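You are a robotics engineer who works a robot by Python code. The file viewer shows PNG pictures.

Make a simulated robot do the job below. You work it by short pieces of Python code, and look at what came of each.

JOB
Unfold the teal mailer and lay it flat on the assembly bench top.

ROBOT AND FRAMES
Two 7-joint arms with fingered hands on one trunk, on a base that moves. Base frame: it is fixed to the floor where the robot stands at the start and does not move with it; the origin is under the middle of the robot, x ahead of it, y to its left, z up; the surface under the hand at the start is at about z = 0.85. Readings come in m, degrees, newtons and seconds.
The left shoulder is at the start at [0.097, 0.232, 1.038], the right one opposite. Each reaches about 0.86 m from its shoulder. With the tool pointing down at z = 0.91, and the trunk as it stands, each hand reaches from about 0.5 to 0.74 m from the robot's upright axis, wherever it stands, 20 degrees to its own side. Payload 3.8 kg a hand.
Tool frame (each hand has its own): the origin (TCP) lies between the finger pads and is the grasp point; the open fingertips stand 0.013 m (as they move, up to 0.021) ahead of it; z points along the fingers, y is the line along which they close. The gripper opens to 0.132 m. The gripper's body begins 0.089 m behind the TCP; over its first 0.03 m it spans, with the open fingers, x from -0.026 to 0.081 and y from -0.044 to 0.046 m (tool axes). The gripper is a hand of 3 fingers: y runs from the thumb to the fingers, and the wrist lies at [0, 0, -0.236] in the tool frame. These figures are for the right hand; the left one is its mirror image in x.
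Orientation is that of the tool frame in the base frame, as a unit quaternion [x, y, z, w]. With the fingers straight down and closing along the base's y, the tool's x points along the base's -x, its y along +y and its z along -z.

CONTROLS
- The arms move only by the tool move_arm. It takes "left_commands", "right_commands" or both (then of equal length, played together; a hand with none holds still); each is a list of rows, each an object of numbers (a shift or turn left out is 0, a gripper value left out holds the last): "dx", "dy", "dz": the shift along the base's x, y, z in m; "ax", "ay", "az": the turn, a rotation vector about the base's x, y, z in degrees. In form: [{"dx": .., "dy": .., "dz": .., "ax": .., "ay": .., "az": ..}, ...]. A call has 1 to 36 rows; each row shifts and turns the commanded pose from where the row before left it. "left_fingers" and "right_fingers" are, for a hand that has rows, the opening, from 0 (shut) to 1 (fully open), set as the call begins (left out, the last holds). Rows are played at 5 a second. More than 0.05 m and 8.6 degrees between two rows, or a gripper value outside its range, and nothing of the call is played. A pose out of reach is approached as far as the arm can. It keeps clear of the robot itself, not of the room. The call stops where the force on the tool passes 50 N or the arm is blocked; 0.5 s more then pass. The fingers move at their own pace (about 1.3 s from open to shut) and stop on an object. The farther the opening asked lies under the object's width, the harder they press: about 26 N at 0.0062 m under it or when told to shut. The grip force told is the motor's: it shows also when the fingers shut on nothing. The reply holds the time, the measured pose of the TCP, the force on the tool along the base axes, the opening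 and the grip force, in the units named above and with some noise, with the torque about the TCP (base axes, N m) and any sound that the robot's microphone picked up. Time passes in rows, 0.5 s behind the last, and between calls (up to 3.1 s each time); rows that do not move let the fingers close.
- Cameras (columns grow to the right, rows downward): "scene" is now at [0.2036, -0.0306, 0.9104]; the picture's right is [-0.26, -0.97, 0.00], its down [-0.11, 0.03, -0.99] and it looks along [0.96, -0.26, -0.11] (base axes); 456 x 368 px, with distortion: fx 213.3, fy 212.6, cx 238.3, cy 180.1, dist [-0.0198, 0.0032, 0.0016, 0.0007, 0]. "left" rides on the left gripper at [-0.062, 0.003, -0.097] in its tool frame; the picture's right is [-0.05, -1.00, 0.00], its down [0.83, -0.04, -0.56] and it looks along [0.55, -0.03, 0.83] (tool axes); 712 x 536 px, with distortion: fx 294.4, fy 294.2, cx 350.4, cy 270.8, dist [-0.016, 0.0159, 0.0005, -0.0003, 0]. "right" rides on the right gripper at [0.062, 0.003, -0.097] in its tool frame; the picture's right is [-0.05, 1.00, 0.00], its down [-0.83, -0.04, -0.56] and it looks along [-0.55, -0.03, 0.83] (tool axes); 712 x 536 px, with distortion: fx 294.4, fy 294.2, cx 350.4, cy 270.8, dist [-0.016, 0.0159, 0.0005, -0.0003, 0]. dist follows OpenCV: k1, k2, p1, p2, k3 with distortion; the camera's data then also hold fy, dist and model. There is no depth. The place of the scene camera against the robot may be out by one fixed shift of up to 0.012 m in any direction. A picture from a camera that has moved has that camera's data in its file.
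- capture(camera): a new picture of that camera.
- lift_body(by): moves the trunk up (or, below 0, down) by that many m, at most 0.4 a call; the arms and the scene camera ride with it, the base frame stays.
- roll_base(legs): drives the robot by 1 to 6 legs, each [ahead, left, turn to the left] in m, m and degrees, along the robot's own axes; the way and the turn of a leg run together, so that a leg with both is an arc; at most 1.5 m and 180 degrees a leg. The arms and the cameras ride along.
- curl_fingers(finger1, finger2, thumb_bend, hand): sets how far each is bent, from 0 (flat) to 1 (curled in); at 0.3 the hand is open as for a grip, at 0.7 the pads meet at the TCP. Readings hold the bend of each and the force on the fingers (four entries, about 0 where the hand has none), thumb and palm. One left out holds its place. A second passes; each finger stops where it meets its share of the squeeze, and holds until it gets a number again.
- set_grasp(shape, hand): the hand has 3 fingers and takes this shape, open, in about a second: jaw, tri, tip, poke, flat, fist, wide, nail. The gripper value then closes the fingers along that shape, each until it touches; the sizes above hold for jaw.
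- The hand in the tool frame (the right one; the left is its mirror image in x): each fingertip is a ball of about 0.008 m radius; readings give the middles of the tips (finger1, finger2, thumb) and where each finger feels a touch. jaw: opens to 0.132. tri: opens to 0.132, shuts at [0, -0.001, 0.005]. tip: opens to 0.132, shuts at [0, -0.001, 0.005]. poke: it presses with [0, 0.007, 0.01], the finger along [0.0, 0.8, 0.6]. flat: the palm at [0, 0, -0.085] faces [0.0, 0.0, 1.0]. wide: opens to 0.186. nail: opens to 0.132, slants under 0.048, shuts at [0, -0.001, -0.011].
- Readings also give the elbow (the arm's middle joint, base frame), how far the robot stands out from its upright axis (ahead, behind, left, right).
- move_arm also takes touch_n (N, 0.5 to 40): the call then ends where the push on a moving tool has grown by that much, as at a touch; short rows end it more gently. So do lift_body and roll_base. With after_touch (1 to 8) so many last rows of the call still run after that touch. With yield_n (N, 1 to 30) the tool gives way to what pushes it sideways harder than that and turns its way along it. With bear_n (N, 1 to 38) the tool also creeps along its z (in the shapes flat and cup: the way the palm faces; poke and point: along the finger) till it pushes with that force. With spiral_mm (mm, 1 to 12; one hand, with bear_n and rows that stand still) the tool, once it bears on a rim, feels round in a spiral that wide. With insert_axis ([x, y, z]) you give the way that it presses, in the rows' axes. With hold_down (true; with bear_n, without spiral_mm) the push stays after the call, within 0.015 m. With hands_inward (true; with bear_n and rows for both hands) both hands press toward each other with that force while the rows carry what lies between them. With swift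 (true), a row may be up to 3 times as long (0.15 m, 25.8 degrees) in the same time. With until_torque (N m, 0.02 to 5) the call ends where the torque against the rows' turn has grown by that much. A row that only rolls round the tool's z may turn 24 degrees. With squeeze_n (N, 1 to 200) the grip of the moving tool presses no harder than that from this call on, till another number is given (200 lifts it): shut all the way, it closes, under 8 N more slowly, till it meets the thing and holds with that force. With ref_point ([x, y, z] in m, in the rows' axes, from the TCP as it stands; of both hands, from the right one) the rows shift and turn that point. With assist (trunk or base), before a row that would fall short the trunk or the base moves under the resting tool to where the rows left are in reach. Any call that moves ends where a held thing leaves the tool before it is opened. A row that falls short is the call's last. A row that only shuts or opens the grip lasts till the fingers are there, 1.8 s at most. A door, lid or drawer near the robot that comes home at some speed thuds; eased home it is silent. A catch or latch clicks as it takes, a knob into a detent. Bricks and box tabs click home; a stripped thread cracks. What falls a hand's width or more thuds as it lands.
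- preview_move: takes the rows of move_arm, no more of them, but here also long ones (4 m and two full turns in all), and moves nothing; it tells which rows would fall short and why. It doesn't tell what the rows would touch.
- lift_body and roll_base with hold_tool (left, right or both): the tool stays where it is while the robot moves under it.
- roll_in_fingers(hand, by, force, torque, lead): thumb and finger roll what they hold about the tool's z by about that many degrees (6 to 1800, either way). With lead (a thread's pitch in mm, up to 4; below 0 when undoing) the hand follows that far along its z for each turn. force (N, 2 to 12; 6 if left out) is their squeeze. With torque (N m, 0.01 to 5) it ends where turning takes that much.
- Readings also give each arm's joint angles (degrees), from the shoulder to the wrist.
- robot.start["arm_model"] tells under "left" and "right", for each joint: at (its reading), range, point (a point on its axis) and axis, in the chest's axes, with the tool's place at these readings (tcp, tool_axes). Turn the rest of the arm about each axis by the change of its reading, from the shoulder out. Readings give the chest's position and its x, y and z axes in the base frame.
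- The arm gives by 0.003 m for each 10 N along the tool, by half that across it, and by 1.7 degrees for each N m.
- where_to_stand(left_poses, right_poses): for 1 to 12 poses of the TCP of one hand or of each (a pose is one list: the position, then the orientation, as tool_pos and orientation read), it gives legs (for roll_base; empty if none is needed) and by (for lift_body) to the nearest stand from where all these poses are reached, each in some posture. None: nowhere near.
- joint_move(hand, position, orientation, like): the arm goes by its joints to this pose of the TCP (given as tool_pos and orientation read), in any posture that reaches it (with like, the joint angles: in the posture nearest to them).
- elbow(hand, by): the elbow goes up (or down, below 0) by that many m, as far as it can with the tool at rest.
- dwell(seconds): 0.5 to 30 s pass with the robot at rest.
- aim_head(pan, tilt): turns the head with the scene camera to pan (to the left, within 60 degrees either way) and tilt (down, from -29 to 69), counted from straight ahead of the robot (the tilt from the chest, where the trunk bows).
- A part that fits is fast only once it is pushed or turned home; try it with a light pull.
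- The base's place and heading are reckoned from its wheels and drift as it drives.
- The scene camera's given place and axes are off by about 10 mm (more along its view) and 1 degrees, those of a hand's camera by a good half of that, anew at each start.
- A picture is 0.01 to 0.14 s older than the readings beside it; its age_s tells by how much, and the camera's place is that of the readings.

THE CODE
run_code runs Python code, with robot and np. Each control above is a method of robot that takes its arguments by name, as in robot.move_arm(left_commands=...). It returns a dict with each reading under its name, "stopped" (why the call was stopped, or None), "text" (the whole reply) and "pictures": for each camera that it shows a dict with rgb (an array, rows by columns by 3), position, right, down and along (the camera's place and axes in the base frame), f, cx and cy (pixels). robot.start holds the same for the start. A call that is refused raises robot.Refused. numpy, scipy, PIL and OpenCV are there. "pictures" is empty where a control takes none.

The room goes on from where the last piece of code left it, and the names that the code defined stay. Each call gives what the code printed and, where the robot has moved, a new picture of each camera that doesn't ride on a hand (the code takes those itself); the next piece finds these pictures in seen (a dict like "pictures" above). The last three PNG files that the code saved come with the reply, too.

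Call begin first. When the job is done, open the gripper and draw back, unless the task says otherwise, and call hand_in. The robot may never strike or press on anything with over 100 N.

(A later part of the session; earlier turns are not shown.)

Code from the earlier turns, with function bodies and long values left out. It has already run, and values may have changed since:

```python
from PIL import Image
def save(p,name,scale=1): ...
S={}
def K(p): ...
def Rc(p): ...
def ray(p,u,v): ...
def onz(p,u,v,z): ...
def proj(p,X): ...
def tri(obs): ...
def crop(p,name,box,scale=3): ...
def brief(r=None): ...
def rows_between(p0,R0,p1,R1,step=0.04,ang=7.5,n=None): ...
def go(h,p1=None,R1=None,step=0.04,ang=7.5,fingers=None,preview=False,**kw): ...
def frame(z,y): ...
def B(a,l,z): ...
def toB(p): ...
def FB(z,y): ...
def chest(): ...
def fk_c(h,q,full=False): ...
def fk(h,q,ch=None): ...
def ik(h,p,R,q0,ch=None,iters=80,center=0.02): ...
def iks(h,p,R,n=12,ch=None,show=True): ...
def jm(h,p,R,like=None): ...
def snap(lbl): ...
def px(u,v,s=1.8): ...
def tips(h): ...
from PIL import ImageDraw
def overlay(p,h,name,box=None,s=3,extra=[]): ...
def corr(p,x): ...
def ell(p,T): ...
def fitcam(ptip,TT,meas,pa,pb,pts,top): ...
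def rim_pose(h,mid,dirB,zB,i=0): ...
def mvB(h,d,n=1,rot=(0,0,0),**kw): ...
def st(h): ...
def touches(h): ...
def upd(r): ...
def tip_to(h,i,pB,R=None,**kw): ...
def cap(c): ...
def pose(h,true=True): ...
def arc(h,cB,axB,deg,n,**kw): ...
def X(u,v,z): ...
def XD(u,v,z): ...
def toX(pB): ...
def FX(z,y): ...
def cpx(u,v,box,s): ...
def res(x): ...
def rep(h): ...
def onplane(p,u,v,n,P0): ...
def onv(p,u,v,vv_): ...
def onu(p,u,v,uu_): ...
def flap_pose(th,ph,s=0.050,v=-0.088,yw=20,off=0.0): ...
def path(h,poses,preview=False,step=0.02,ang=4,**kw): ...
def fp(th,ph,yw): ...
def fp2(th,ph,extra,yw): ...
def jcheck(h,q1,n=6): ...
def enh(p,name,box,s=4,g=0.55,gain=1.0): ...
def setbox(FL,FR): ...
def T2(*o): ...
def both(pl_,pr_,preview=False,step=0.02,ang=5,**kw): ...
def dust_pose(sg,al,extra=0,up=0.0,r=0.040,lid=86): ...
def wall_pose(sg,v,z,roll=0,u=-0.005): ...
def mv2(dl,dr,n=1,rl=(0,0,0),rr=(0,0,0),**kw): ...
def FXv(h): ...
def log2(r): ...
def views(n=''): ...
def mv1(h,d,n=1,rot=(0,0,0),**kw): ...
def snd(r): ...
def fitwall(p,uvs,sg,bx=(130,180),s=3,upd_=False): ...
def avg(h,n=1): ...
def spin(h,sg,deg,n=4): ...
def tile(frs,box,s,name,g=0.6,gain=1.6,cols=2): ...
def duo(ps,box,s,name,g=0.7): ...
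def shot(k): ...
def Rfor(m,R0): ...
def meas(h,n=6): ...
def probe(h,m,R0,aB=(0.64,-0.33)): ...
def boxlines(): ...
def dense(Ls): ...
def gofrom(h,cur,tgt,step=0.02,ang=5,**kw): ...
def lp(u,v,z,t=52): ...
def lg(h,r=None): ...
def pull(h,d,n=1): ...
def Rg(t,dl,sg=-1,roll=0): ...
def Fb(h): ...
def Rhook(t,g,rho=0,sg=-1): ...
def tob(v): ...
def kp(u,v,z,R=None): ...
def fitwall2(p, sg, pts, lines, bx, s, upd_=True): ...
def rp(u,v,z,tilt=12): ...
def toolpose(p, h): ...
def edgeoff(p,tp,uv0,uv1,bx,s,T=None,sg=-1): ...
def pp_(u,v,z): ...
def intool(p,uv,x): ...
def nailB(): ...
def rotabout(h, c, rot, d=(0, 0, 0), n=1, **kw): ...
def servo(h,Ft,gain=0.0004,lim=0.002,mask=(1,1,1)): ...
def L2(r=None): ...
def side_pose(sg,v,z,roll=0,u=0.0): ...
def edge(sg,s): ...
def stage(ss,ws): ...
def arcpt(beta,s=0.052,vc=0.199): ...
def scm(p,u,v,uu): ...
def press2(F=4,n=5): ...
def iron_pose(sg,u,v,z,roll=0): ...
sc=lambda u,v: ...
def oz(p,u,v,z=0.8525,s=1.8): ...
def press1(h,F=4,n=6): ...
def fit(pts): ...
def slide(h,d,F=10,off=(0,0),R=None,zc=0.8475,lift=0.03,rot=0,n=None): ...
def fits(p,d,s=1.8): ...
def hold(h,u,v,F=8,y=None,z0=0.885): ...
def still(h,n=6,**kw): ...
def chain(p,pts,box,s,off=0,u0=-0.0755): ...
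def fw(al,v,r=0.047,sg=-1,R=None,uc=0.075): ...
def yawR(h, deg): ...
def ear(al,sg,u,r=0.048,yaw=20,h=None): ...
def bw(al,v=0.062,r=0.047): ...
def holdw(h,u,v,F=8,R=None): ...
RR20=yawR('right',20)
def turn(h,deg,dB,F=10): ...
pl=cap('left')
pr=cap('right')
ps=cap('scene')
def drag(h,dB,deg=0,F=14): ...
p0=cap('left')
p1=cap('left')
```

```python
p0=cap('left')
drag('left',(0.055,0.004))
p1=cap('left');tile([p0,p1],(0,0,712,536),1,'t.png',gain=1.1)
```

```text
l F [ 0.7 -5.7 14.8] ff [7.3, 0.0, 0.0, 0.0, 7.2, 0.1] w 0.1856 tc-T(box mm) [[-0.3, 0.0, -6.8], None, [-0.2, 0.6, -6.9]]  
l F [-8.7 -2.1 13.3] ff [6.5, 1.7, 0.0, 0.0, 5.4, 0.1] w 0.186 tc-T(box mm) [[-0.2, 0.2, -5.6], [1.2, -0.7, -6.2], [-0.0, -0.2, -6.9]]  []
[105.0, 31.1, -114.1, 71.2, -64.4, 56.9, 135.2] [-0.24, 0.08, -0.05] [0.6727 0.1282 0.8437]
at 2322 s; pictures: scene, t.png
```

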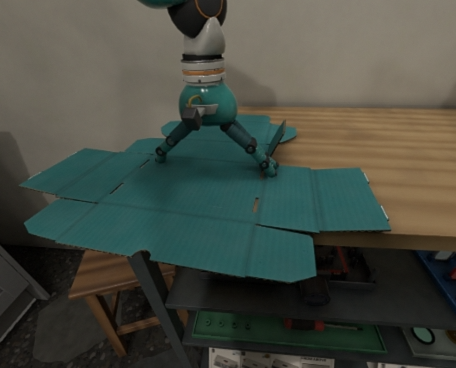

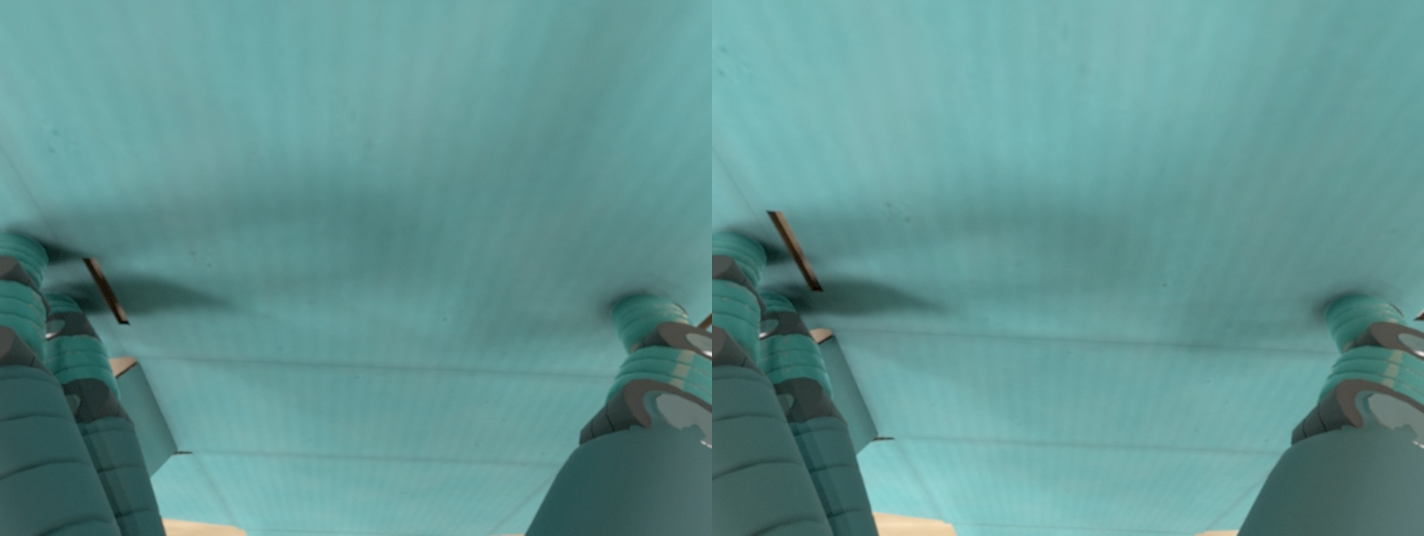

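```python
drag('left',(0.0,-0.11))
mv1('left',(-0.04,0.015,0.10),n=5)
pl=cap('left');save(pl,'l.png',1.8)
```

```text
l F [-7.7 -2.2 16.1] ff [7.4, 2.1, 0.0, 0.0, 6.8, 0.1] w 0.1858 tc-T(box mm) [[0.5, 0.7, -5.8], [1.0, -0.3, -6.5], [-0.3, 0.5, -7.4]]  
l F [-0.3  7.7 18.1] ff [10.5, 0.5, 0.1, 0.1, 7.9, 0.0] w 0.186 tc-T(box mm) [[-0.2, -0.3, -5.1], [-0.9, 0.5, -7.3], [0.3, 0.5, -7.1]]  []
l F [-0.3  6.8 17.4] ff [9.9, 0.1, 0.0, 0.1, 7.1, 0.0] w 0.1857 tc-T(box mm) [[0.0, -0.1, -4.2], None, [0.0, 0.3, -7.0]]  []
[104.2, 14.0, -110.4, 52.5, -61.6, 63.3, 136.2] [-0.26, 0.21, -0.03] [0.6802 0.0231 0.8444]
at 2337 s; pictures: scene, l.png
```

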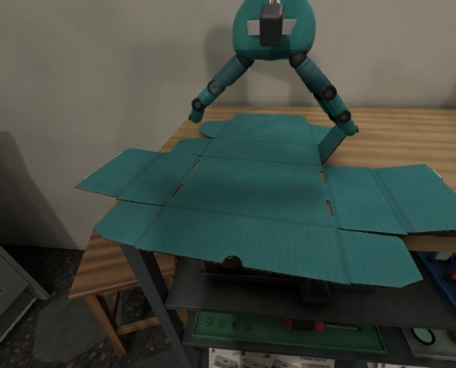

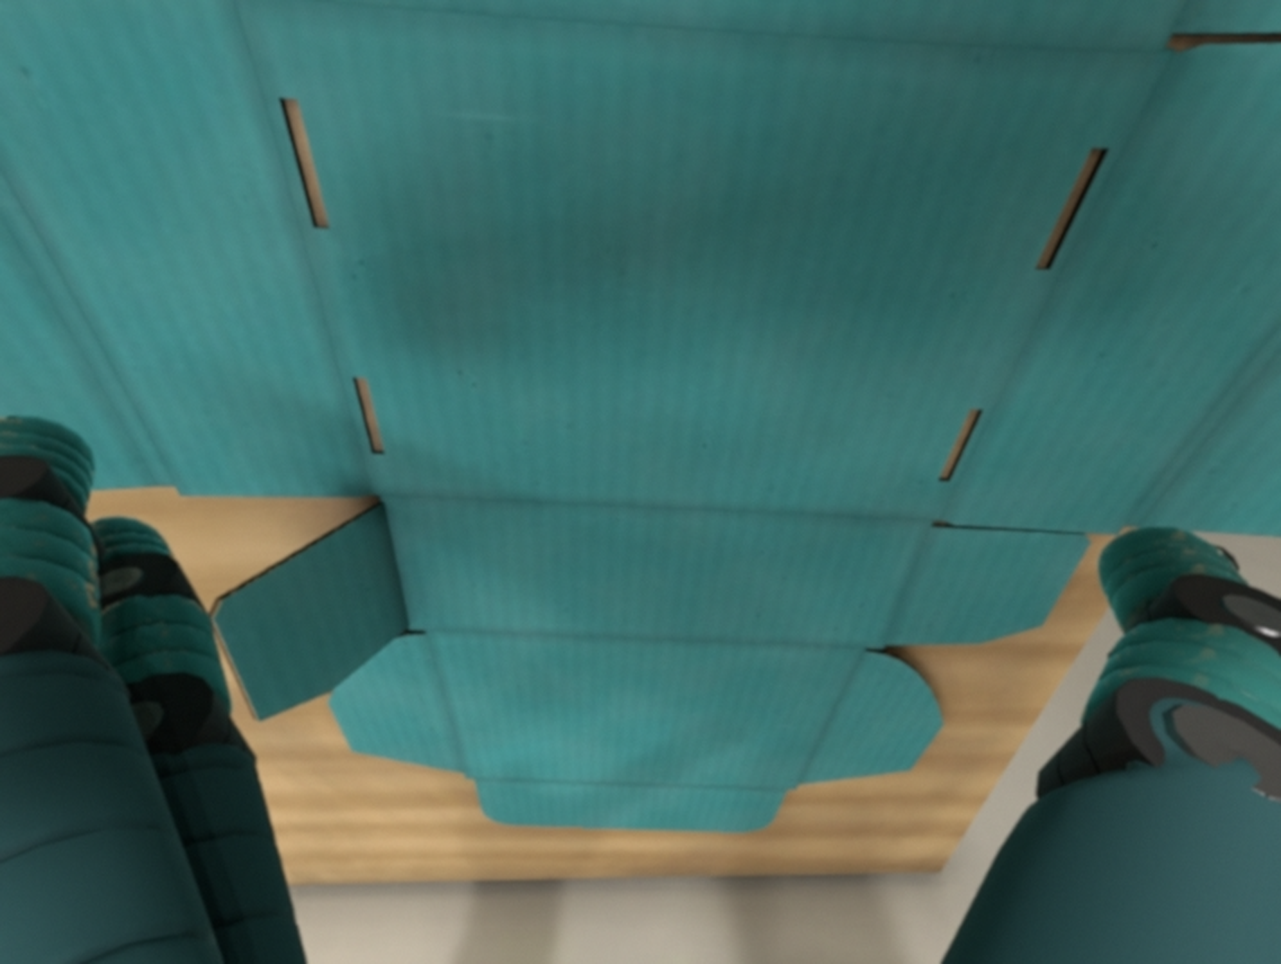

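```python
fits(pl,{'FR':[(289,99),(321,227)],'BR':[(361,378),(378,453)],'FL':[(1099,149),(1044,268)],'BL':[(975,410),(945,480)]})
upd(robot.aim_head(pan=-5,tilt=35))
holdw('left',0.02,0.015,F=14)
p0=cap('left')
drag('left',(0.025,0.0),deg=-40)
p1=cap('left');tile([p0,p1],(0,0,712,536),1,'t.png',gain=1.1)
```

```text
box [0.6296 0.0582] yaw -6.2 res mm [[1.2, 1.9], [0.6, 1.8], [-0.3, 2.7], [-0.5, 2.2], [1.1, -2.0], [0.1, -1.6], [-0.9, -2.8], [-1.3, -2.1]]
left stop None pos [ 0.6477 -0.0944  0.8634] err [-0.0001  0.0022  0.0014] aerr 0.2 F [0.2, 1.5, 0.1] w 0.1858 0.1
left stop None pos [ 0.6483 -0.0991  0.8482] err [ 0.0005 -0.0025  0.0012] aerr 0.3 F [0.4, 0.2, 1.7] w 0.1858 0.1
l F [-0.3 -0.1 11.8] ff [7.1, 0.1, 0.1, 0.1, 4.2, 0.1] w 0.1858 tc-T(box mm) [[0.2, 0.0, -6.2], None, [0.1, 0.2, -6.6]]  
l F [-0.3 -0.6 14.2] ff [8.4, 0.0, 0.0, 0.0, 5.4, 0.0] w 0.1863 tc-T(box mm) [[-0.9, 0.9, -5.1], None, [-0.2, 0.5, -5.6]]  
l F [ 0.6 -0.  12. ] ff [4.6, 3.6, 0.1, 0.1, 4.6, 0.0] w 0.1858 tc-T(box mm) [[0.8, -0.2, -6.1], [-1.3, 0.9, -6.1], [-0.1, -0.3, -6.8]]  []
l F [ 0.8 -0.6 13.4] ff [5.0, 3.6, 0.1, 0.1, 4.9, 0.0] w 0.1859 tc-T(box mm) [[0.7, 0.3, -6.0], [-0.5, 1.0, -5.8], [0.8, 0.6, -6.3]]  []
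[102.5, 22.2, -108.0, 61.4, -66.8, 62.1, 98.5] [-0.18, 0.35, 0.59] [0.6787 0.0665 0.8449]
at 2366 s; pictures: scene, t.png
```

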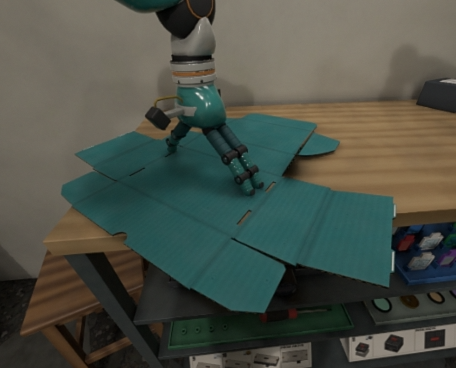

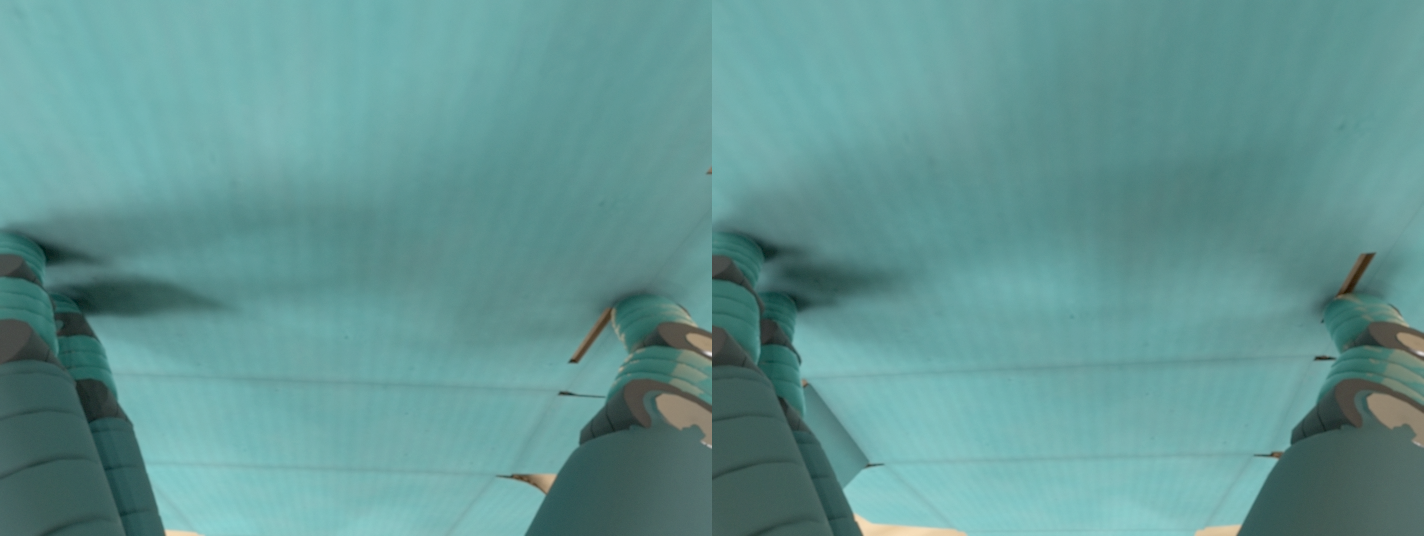

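```python
drag('left',(-0.01,-0.02),deg=-52)
mv1('left',(0,0,0.10),n=5)
pl=cap('left');save(pl,'l.png',1.8)
```

```text
l F [-1.  -1.5 15. ] ff [5.8, 3.9, 0.1, 0.0, 5.6, 0.0] w 0.1857 tc-T(box mm) [[0.0, -0.8, -5.4], [-0.7, 0.8, -6.3], [0.8, 1.2, -6.9]]  
l F [ 2.2 -1.1 14.2] ff [6.3, 3.5, 0.0, 0.0, 5.2, 0.0] w 0.1859 tc-T(box mm) [[-0.3, -0.1, -5.6], [-0.8, 0.3, -5.5], [0.7, -0.9, -6.6]]  []
l F [ 0.9 -1.3 15.6] ff [5.4, 4.0, 0.0, 0.0, 5.8, 0.1] w 0.1859 tc-T(box mm) [[0.4, -0.4, -5.4], [-0.5, 0.1, -6.1], [0.1, 0.1, -6.7]]  []
[100.7, 20.4, -103.0, 60.8, -71.4, 65.9, 49.9] [0.14, 0.35, 0.75] [0.6668 0.0476 0.8447]
at 2384 s; pictures: scene, l.png
```

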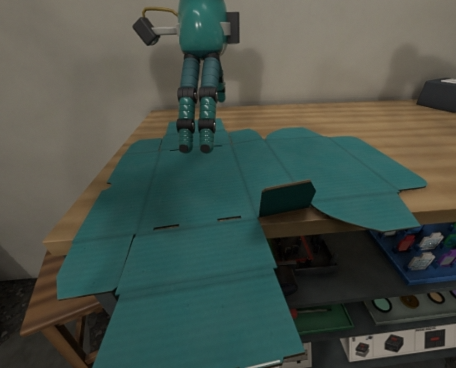

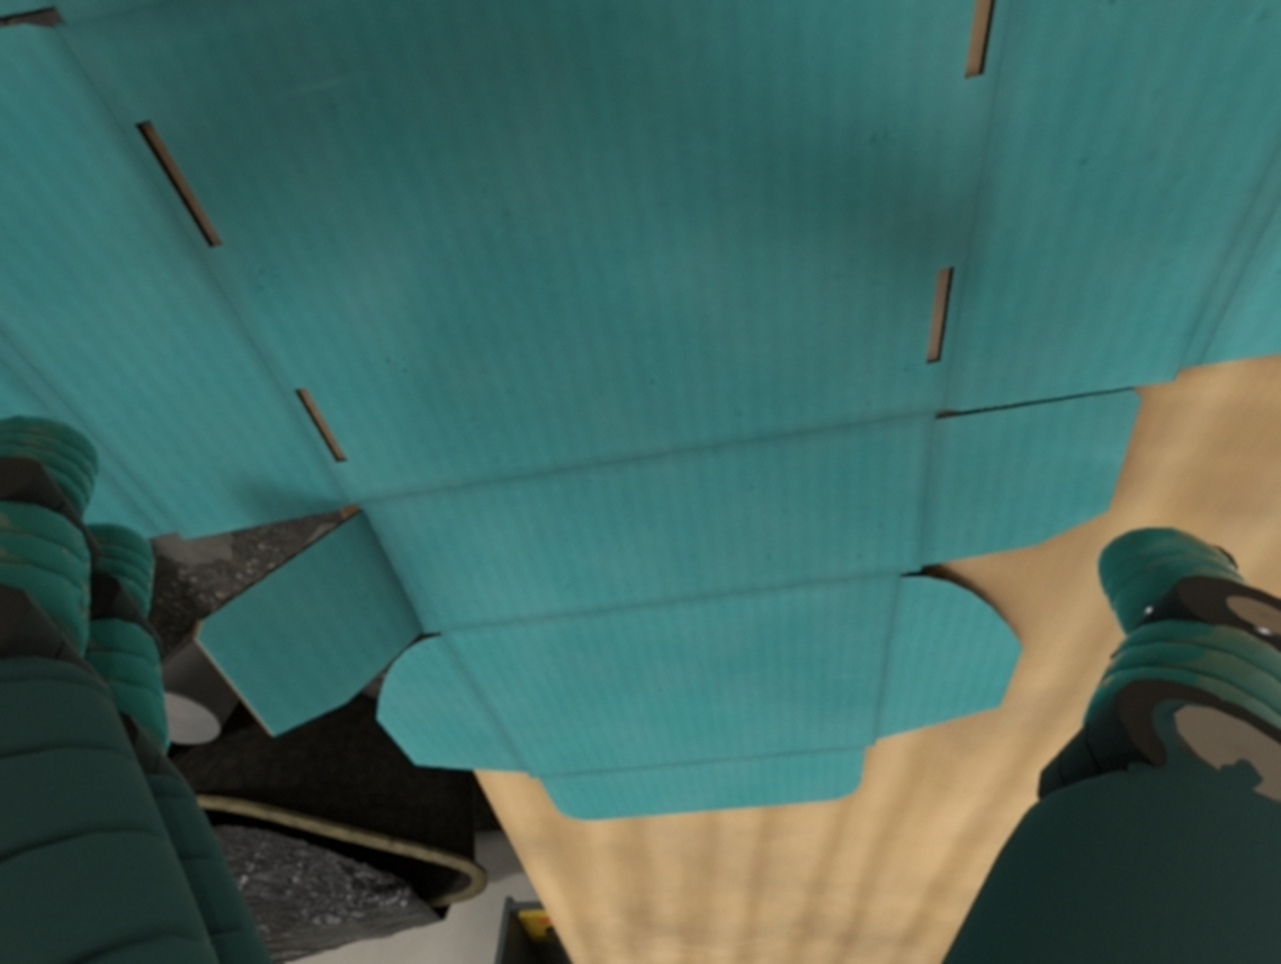

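```python
fits(pl,{'FR':[(143,123),(216,245)],'BR':[(302,390),(341,461)],'FL':[None,(974,76)],'BL':[(947,268),(934,362)]})
print('edge',oz(pl,338,512,.85),oz(pl,474,771,.85),oz(pl,573,960,.85))
print('ear crease',X(0.078,-0.1135,0),X(0.148,-0.1135,0),'floor crease',X(-0.075,-0.1135,0))
```

```text
box [0.6569 0.0822] yaw -84.7 res mm [[0.8, -0.6], [0.9, -0.1], [1.7, 0.2], [1.1, 0.6], [-1.3, -0.6], [-1.5, 0.5], [-1.7, -0.1]]
edge [ 0.5386 -0.0078  0.85  ] [ 0.5431 -0.2131  0.85  ] [ 0.5512 -0.5686  0.85  ]
ear crease [ 0.5512 -0.006   0.    ] [ 0.5577 -0.0757  0.    ] floor crease [0.5369 0.1463 0.    ]
at 2384 s; pictures: none, as the robot has not moved
```

```python
holdw('left',0.03,0.02,F=14)
drag('left',(-0.016,-0.0),deg=-7.5)
mv1('left',(0,0,0.10),n=5)
pl=cap('left');save(pl,'l.png',1.8)
```

```text
left stop None pos [ 0.6711 -0.1209  0.8625] err [-0.     -0.0008  0.0005] aerr 0.2 F [-0.8, -0.3, 0.2] w 0.1858 0.1
left stop None pos [ 0.671  -0.1205  0.8471] err [-0.0001 -0.0004  0.0001] aerr 0.3 F [0.1, 0.3, 1.2] w 0.1858 0.0
l F [-1.1 -0.  12.1] ff [3.6, 4.0, 0.0, 0.1, 4.7, 0.1] w 0.1858 tc-T(box mm) [[-0.4, -0.0, -5.9], [-2.0, -0.2, -6.5], [0.9, 0.6, -5.7]]  
l F [-0.2 -0.7 14. ] ff [5.7, 3.4, 0.0, 0.0, 5.2, 0.0] w 0.1858 tc-T(box mm) [[0.2, 0.2, -6.4], [-0.3, 0.0, -5.8], [-0.7, 0.4, -8.1]]  
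l F [ 1.7  2.9 12.6] ff [5.7, 3.7, 0.0, 0.1, 3.6, 0.1] w 0.1855 tc-T(box mm) [[-0.4, -0.1, -5.5], [-0.4, 0.7, -5.4], [0.0, -0.1, -7.3]]  []
[101.5, 21.7, -104.7, 62.9, -70.2, 64.3, 55.6] [0.18, 0.61, 0.5] [0.6654 0.0544 0.8452]
at 2404 s; pictures: scene, l.png
```

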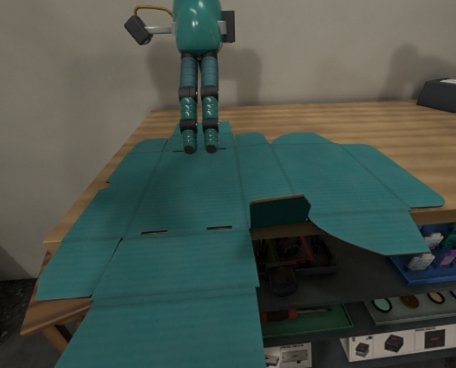

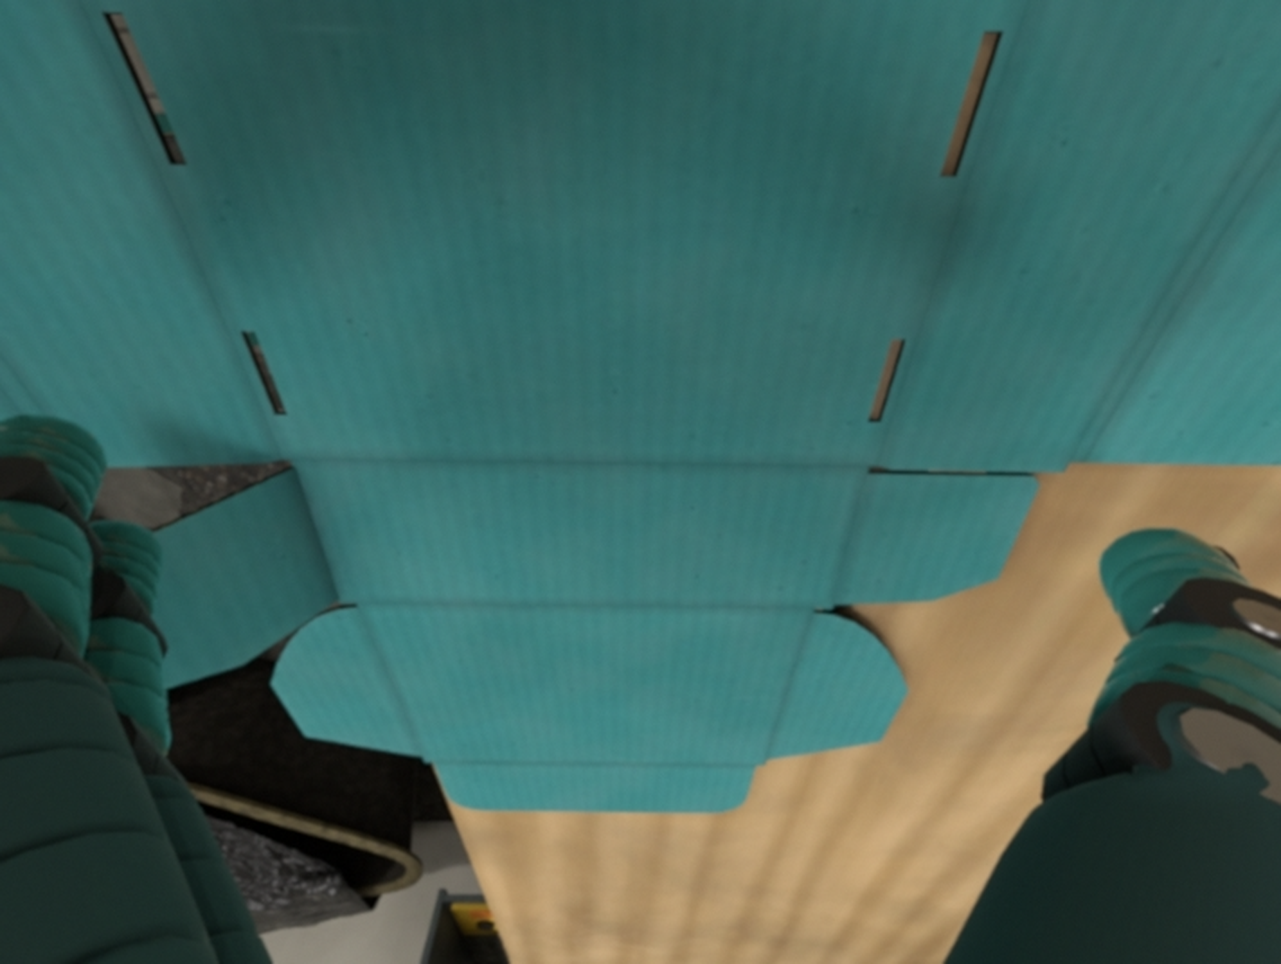

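```python
fits(pl,{'FR':[(114,13),(178,163)],'BR':[(248,332),(280,413)],'FL':[(993,32),(949,176)],'BL':[(898,340),(875,421)]})
holdw('left',-0.02,0.04,F=8)
RE=yawR('right',165)
path('right',[(B(*X(0.16,-0.09,1.0)),RE)],step=0.03,preview=True)
path('right',[(B(*X(0.16,-0.09,1.0)),RE),(B(*X(0.108,-0.083,0.97)),RE),(B(*X(0.108,-0.083,0.91)),RE)],step=0.025)
path('right',[ear(a,-1,0.108,yaw=165) for a in range(85,-16,-5)],preview=True)
upd(robot.aim_head(pan=-10,tilt=42))
ps0=cap('scene');save(ps0,'s.png',2)
```

```text
box [0.6463 0.0849] yaw -90.1 res mm [[1.5, -0.8], [1.3, -0.2], [1.7, 0.3], [1.7, 0.6], [-1.4, -0.8], [-1.3, -0.4], [-1.9, 0.7], [-1.7, 0.7]]
left stop None pos [ 0.6889 -0.0717  0.8619] err [-0.0016  0.0011 -0.0001] aerr 0.3 F [-0.6, 0.5, -0.4] w 0.185 0.1
left stop None pos [ 0.6917 -0.0728  0.8466] err [ 0.0012 -0.0001 -0.0004] aerr 0.4 F [-0.7, -0.5, 1.7] w 0.1851 0.2
l F [-0.5 -1.5  8.2] ff [2.9, 2.8, 0.1, 0.1, 2.5, 0.0] w 0.186 tc-T(box mm) [[-0.2, 0.5, -5.8], [-0.6, -0.0, -5.7], [-1.2, -0.7, -9.6]]  
14 every row is in reach
  err [-0.0009 -0.0019 -0.0014] aerr 0.2 [80.1, 42.5, -66.4, 104.3, -98.9, 92.2, 91.7]
right stop None B [ 0.5642 -0.0249  0.9084] F [ 0.3 -0.4 -0.2] ff [0.0, 0.0, 0.1, 0.1, 0.1, 0.1] w 0.0001 {}
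22 every row is in reach
at 2422 s; pictures: scene, s.png
```

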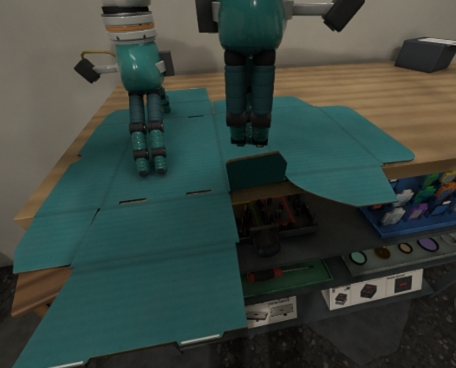

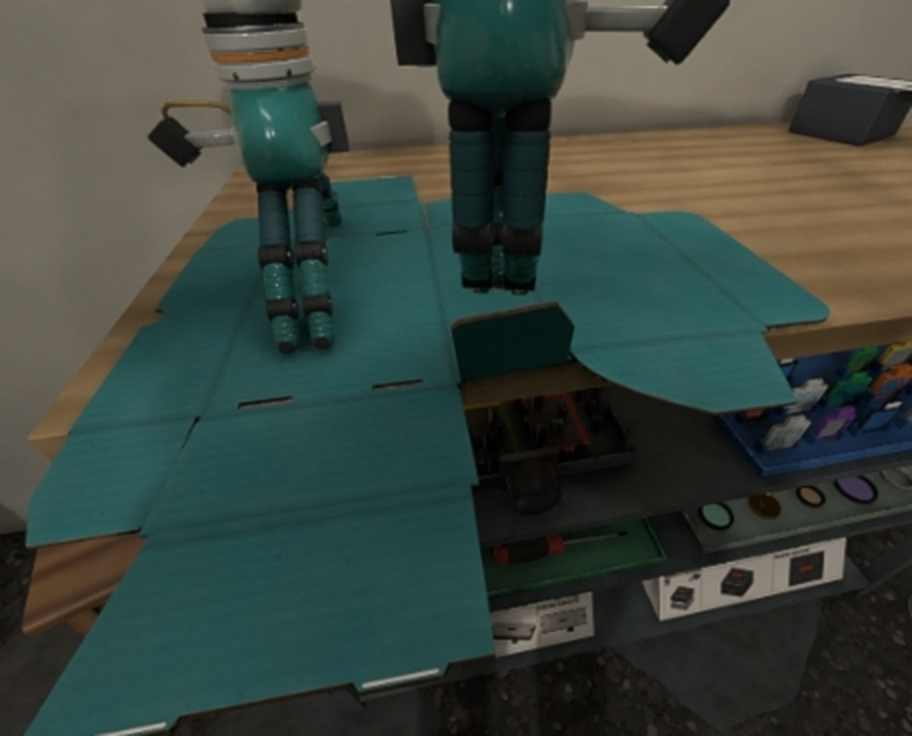

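```python
path('right',[ear(a,-1,0.108,yaw=165) for a in list(range(85,-11,-5))+[-14]],step=0.004);lg('left');lg('right');rep('right')
still('right',6)
ps1=cap('scene')
path('right',[(B(*X(0.108,-0.163,0.90)),RE),(B(*X(0.18,-0.12,1.0)),RE)],step=0.015)
ps=cap('scene');tile([ps1,ps],(100,100,420,340),3,'t.png',gain=1.3,cols=2);pr=cap('right');save(pr,'r.png',1.5)
```

```text
err [-0.0018  0.0023  0.0022] aerr 0.1 [73.8, 42.6, -71.7, 118.5, -106.5, 89.5, 104.6]
right stop None B [ 0.4851 -0.0203  0.856 ] F [0.2 0.1 0. ] ff [0.0, 0.1, 0.1, 0.0, 0.0, 0.0] w 0.0001 {}
l F [-0.5 -1.5  8.2] ff [2.4, 3.5, 0.0, 0.0, 2.4, 0.1] w 0.1857 tc-T(box mm) [[-0.5, -0.7, -6.2], [0.1, 0.2, -7.3], [-0.3, 0.3, -7.7]]  
r F [-0.1 -0.1  0.2] ff [0.0, 0.1, 0.1, 0.0, 0.0, 0.0] w 0.0001 tc-T(box mm) [None, None, None]  
  tips [[0.1167, -0.1686, 0.8535], [0.0941, -0.1618, 0.8528], [0.106, -0.1633, 0.8547]] touch []
  err [ 0.0015 -0.0007  0.0012] aerr 0.1 [82.7, 58.2, -57.6, 117.4, -86.3, 98.1, 91.7]
right stop None B [ 0.5296 -0.0954  0.9996] F [ 0.4 -0.1  0.1] ff [0.0, 0.1, 0.0, 0.0, 0.0, 0.0] w 0.0001 {}
at 2441 s; pictures: scene, t.png, r.png
```

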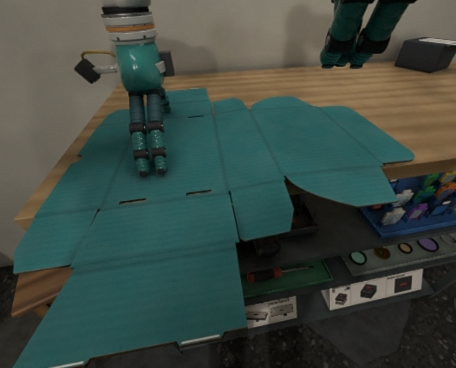

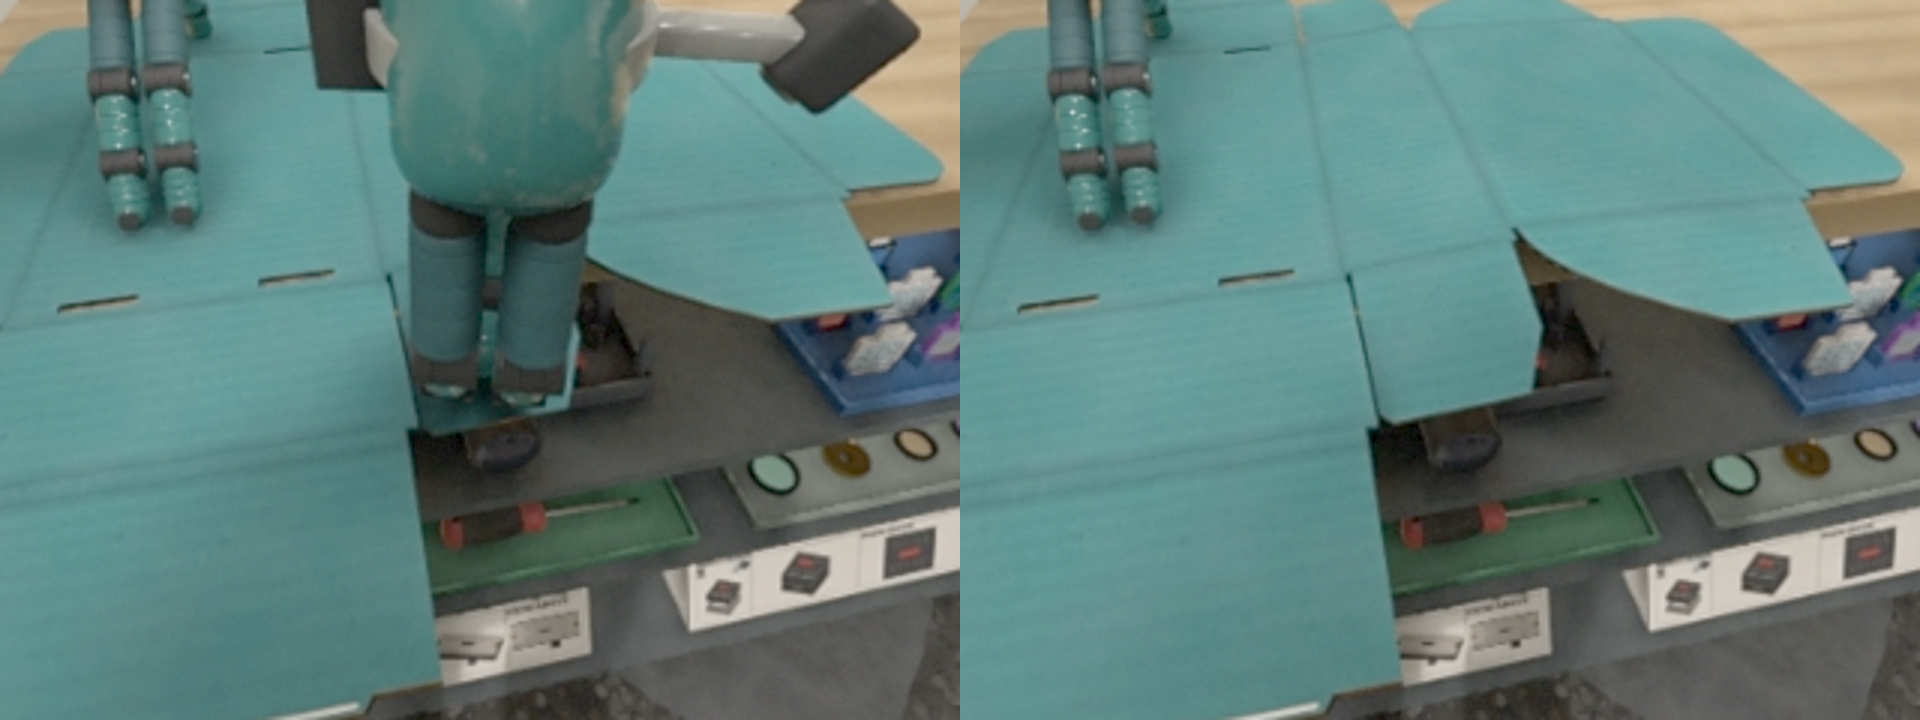

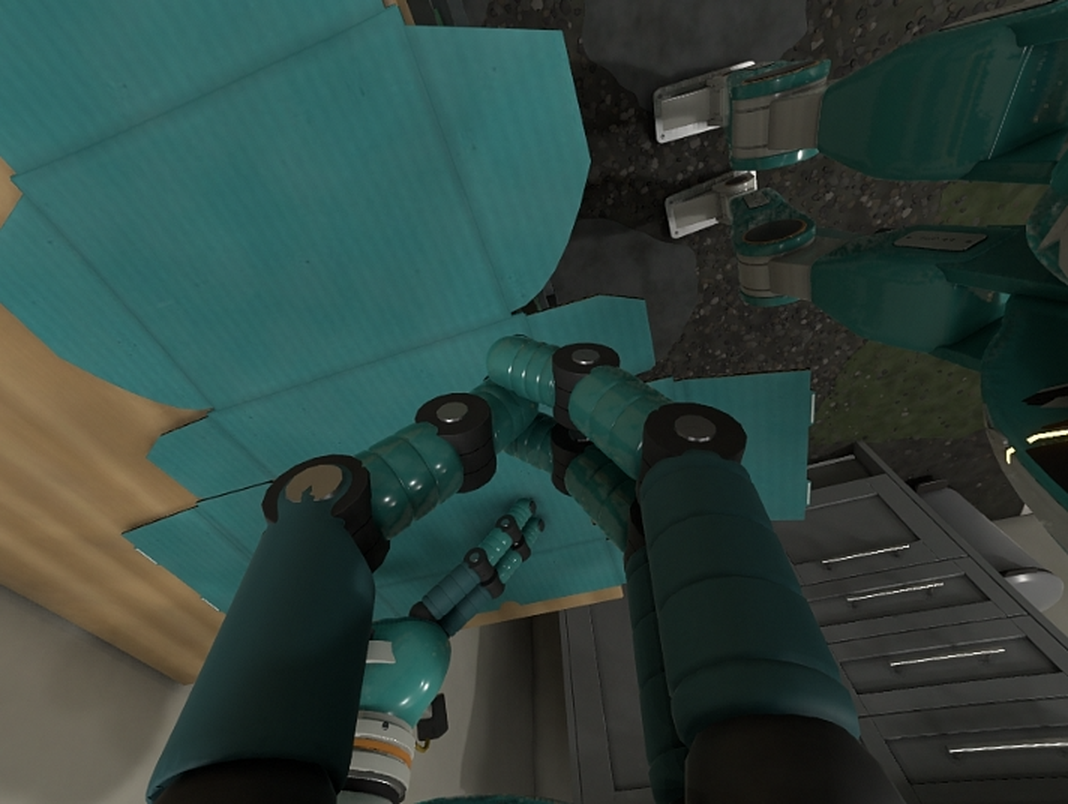

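```python
RV=FB([0,0.57,-0.82],[-1,0,0])
wp=[(B(0.45,-0.30,1.0),RE),(B(0.42,-0.33,0.92),RV),(B(0.42,-0.33,0.825),RV)]
path('right',wp,preview=True,step=0.03,ang=6)
path('right',wp[:2],step=0.03,ang=6);still('right',8,right_fingers=0.9)
path('right',wp[2:],step=0.02);still('right',3)
pr=cap('right');print(toB(pr['position']));save(pr,'r.png',1.8)
```

```text
19 every row is in reach
  err [ 0.0004 -0.0019 -0.0002] aerr 0.4 [46.3, 113.3, -70.4, 114.5, -36.0, 53.4, -13.9]
right stop None B [ 0.4216 -0.331   0.9194] F [0.2 0.7 0.5] ff [0.0, 0.1, 0.1, 0.1, 0.0, 0.0] w 0.0001 {}
  err [-0.0002 -0.0009 -0.0016] aerr 0.5 [40.2, 101.4, -74.0, 107.8, -40.7, 45.4, -17.4]
right stop None B [ 0.4211 -0.3292  0.8238] F [ 0.4  0.1 -0.2] ff [0.0, 0.1, 0.1, 0.0, 0.0, 0.0] w 0.1188 {}
[ 0.4126 -0.4481  0.8693]
at 2452 s; pictures: scene, r.png
```

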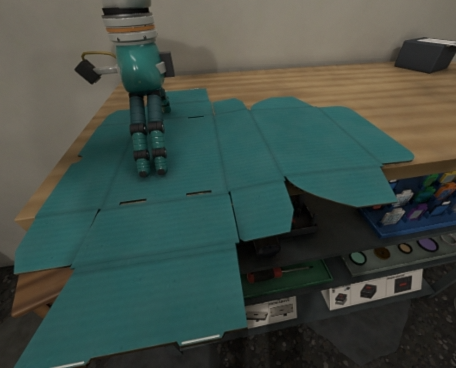

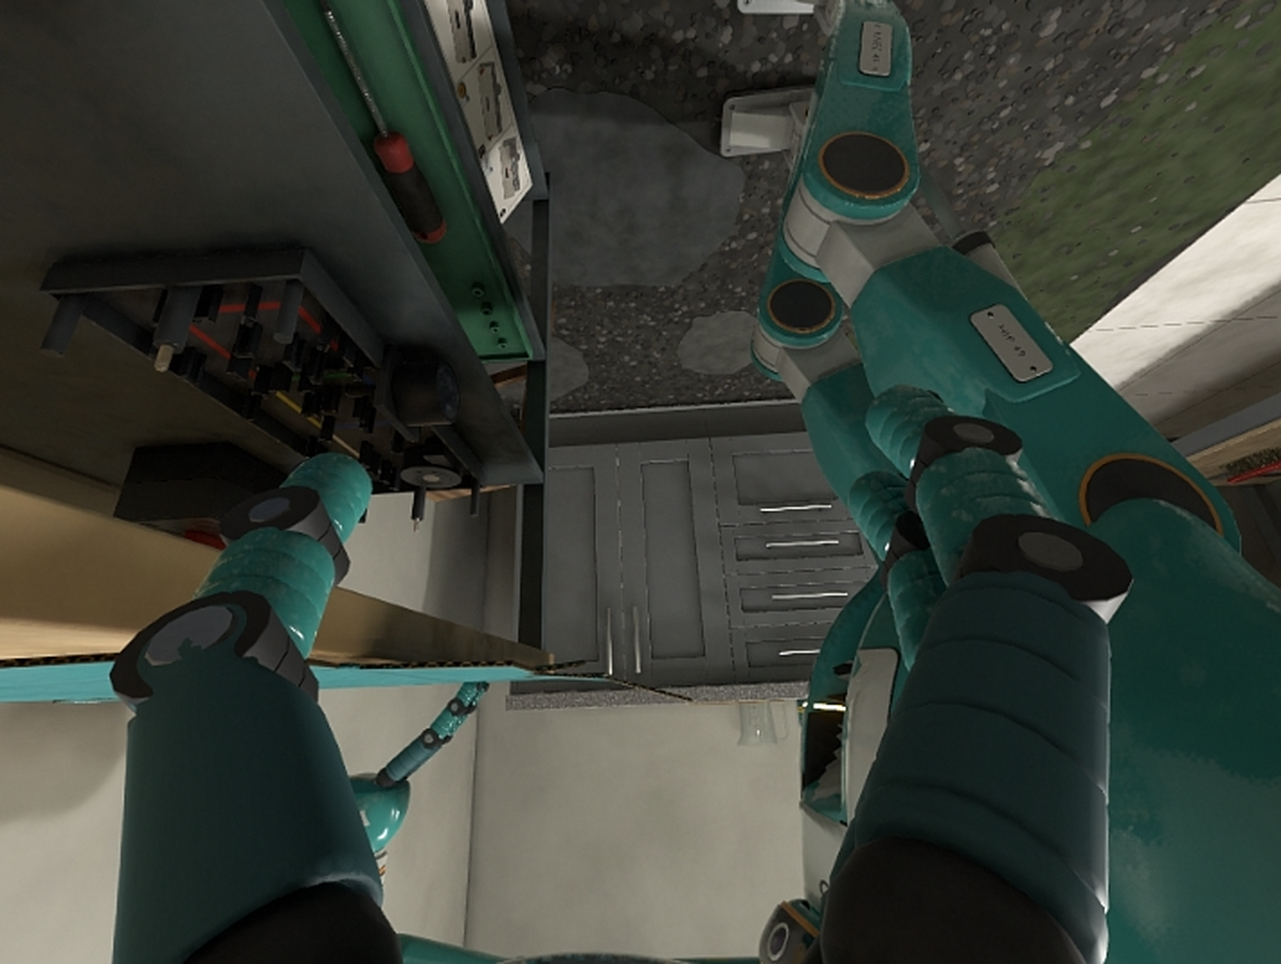

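```python
def rect(p,name,fwd,hf=35,vf=9,f=2200,zs=None,g=0.7,gain=1.3):
    # upright virtual view along fwd (B frame), horizon in the middle
    import cv2
    fw_=B(*fwd);fw_/=np.linalg.norm(fw_);rt=np.cross(fw_,[0,0,1]);rt/=np.linalg.norm(rt);dn=np.cross(fw_,rt)
    w=int(2*f*np.tan(np.radians(hf)));h=int(2*f*np.tan(np.radians(vf)))
    xs,ys=np.meshgrid((np.arange(0,w)-w/2)/f,(np.arange(0,h)-h/2)/f)
    D=fw_+xs[...,None]*rt+ys[...,None]*dn
    sub=D[::8,::8];P=np.array(proj(p,list(np.array(p['position'])+sub.reshape(-1,3)))).reshape(sub.shape[0],sub.shape[1],2).astype(np.float32)
    gx,gy=np.meshgrid(np.arange(w,dtype=np.float32)/8,np.arange(h,dtype=np.float32)/8)
    M=cv2.remap(P,gx,gy,cv2.INTER_LINEAR,borderMode=cv2.BORDER_REPLICATE)
    im=cv2.remap(p['rgb'],M[...,0],M[...,1],cv2.INTER_CUBIC)
    im=Image.fromarray((np.clip(im/255*gain,0,1)**g*255).astype(np.uint8));d=ImageDraw.Draw(im)
    for L in zs or []:
        q=[np.array(x)-p['position'] for x in L];d.line([(w/2+f*(x@rt)/(x@fw_),h/2+f*(x@dn)/(x@fw_)) for x in q],fill=(255,255,0),width=1)
    im.save(name)
rect(pr,'v.png',(0.1,1,0),hf=22,vf=8,zs=[[B(*X(0.0755,-0.1135,0.8525)),B(*X(0.0755,-0.267,0.8525))]])
rect(pr,'v2.png',(0.1,1,0),hf=22,vf=8)
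```

```text
at 2452 s; pictures: v.png, v2.png
```

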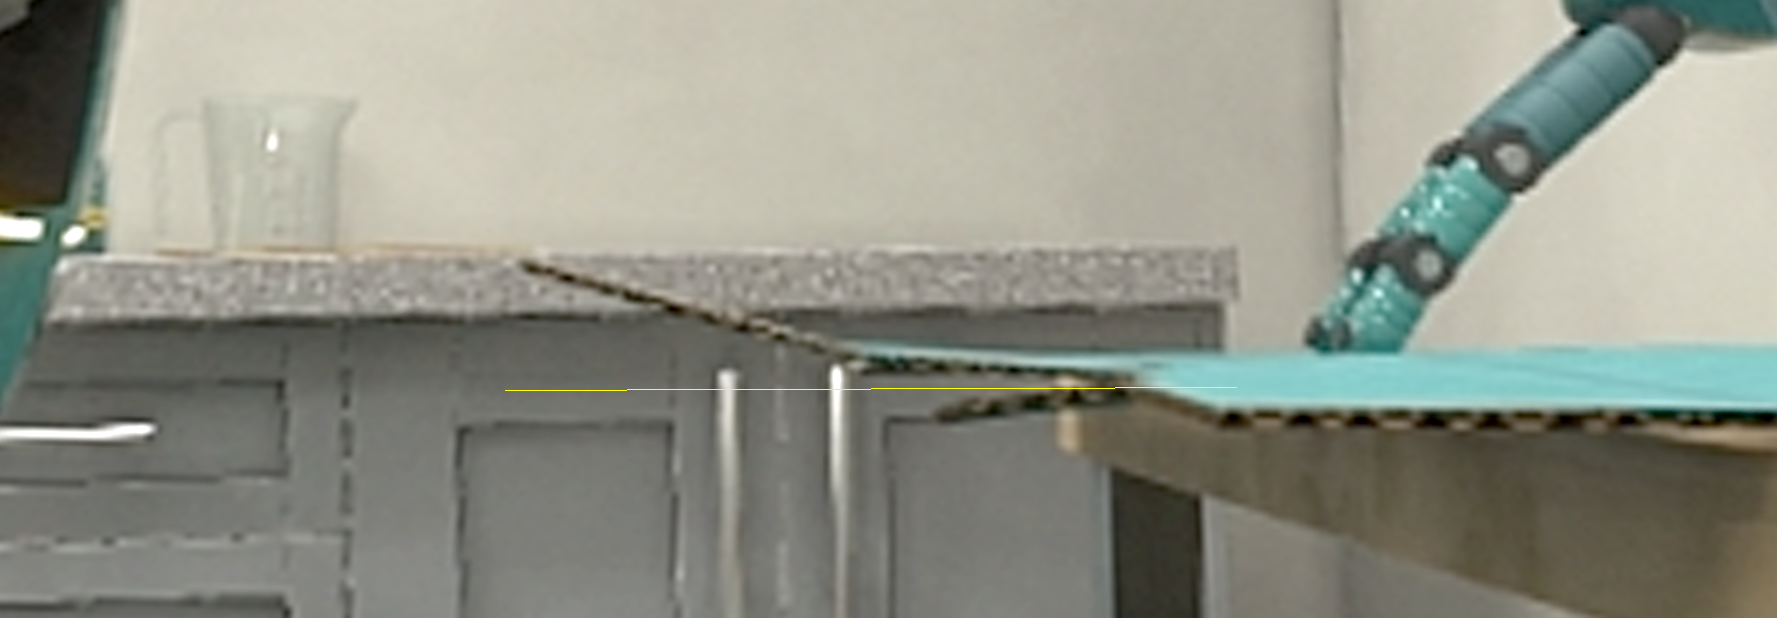

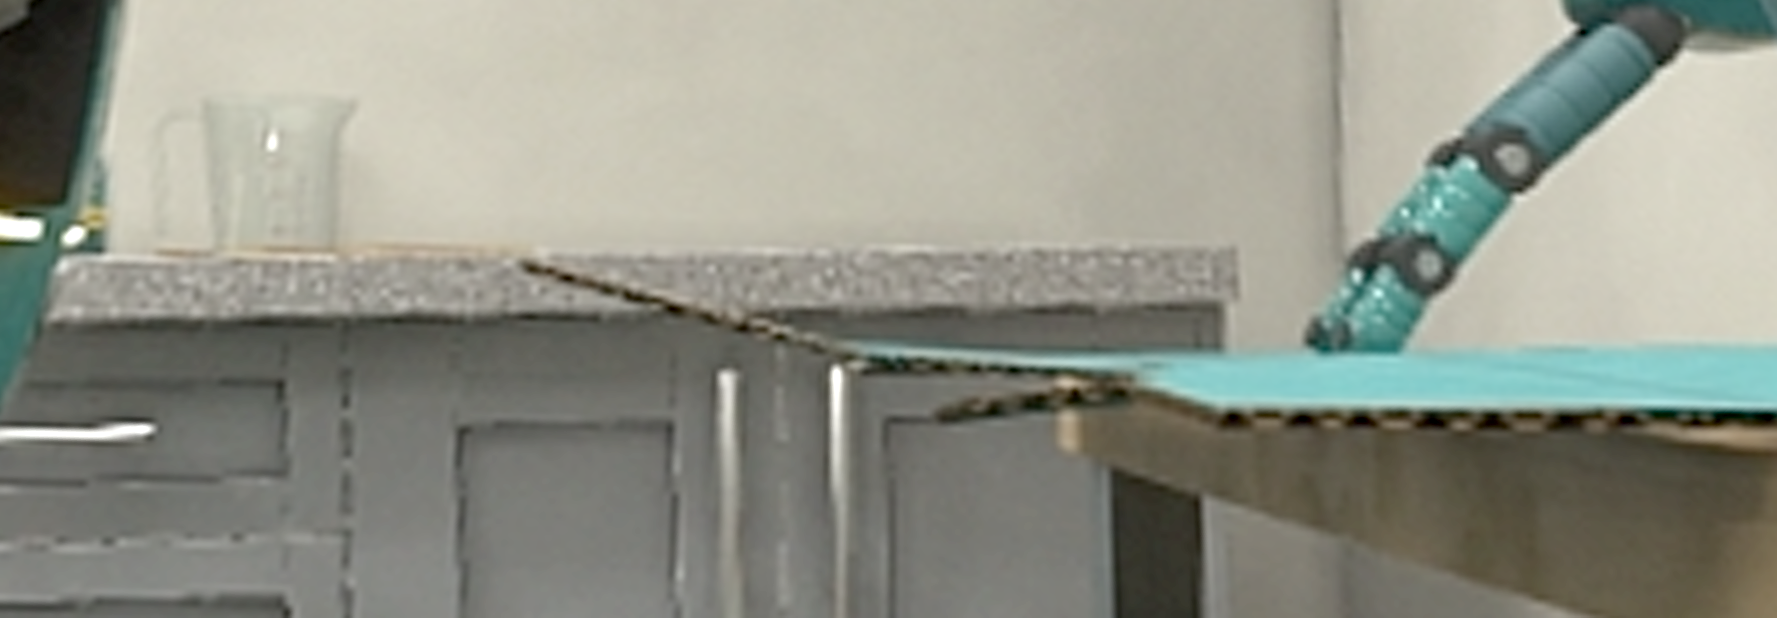

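```python
path('right',[(B(0.42,-0.31,0.85),RV)],step=0.02);still('right',3)
pr=cap('right');print(toB(pr['position']));rect(pr,'v.png',(0.1,1,-0.04),hf=22,vf=8)
path('right',[(B(0.42,-0.31,0.80),RV)],step=0.02);still('right',3)
pr2=cap('right');print(toB(pr2['position']));rect(pr2,'v2.png',(0.1,1,0),hf=22,vf=8)
```

```text
err [-0.0007  0.0016 -0.0012] aerr 0.3 [41.8, 104.5, -72.6, 114.2, -42.6, 43.7, -11.8]
right stop None B [ 0.4207 -0.3083  0.8493] F [-0.4  0.2  0.3] ff [0.1, 0.0, 0.0, 0.0, 0.0, 0.0] w 0.1188 {}
[ 0.4112 -0.4253  0.8938]
  err [ 0.0005 -0.0009  0.0011] aerr 0.4 [41.2, 98.3, -76.3, 109.1, -43.6, 40.5, -14.9]
right stop None B [ 0.4236 -0.31    0.8016] F [-0.3  0.1  0.3] ff [0.0, 0.0, 0.0, 0.0, 0.0, 0.1] w 0.1188 {}
[ 0.4122 -0.4279  0.8465]
at 2456 s; pictures: scene, v.png, v2.png
```

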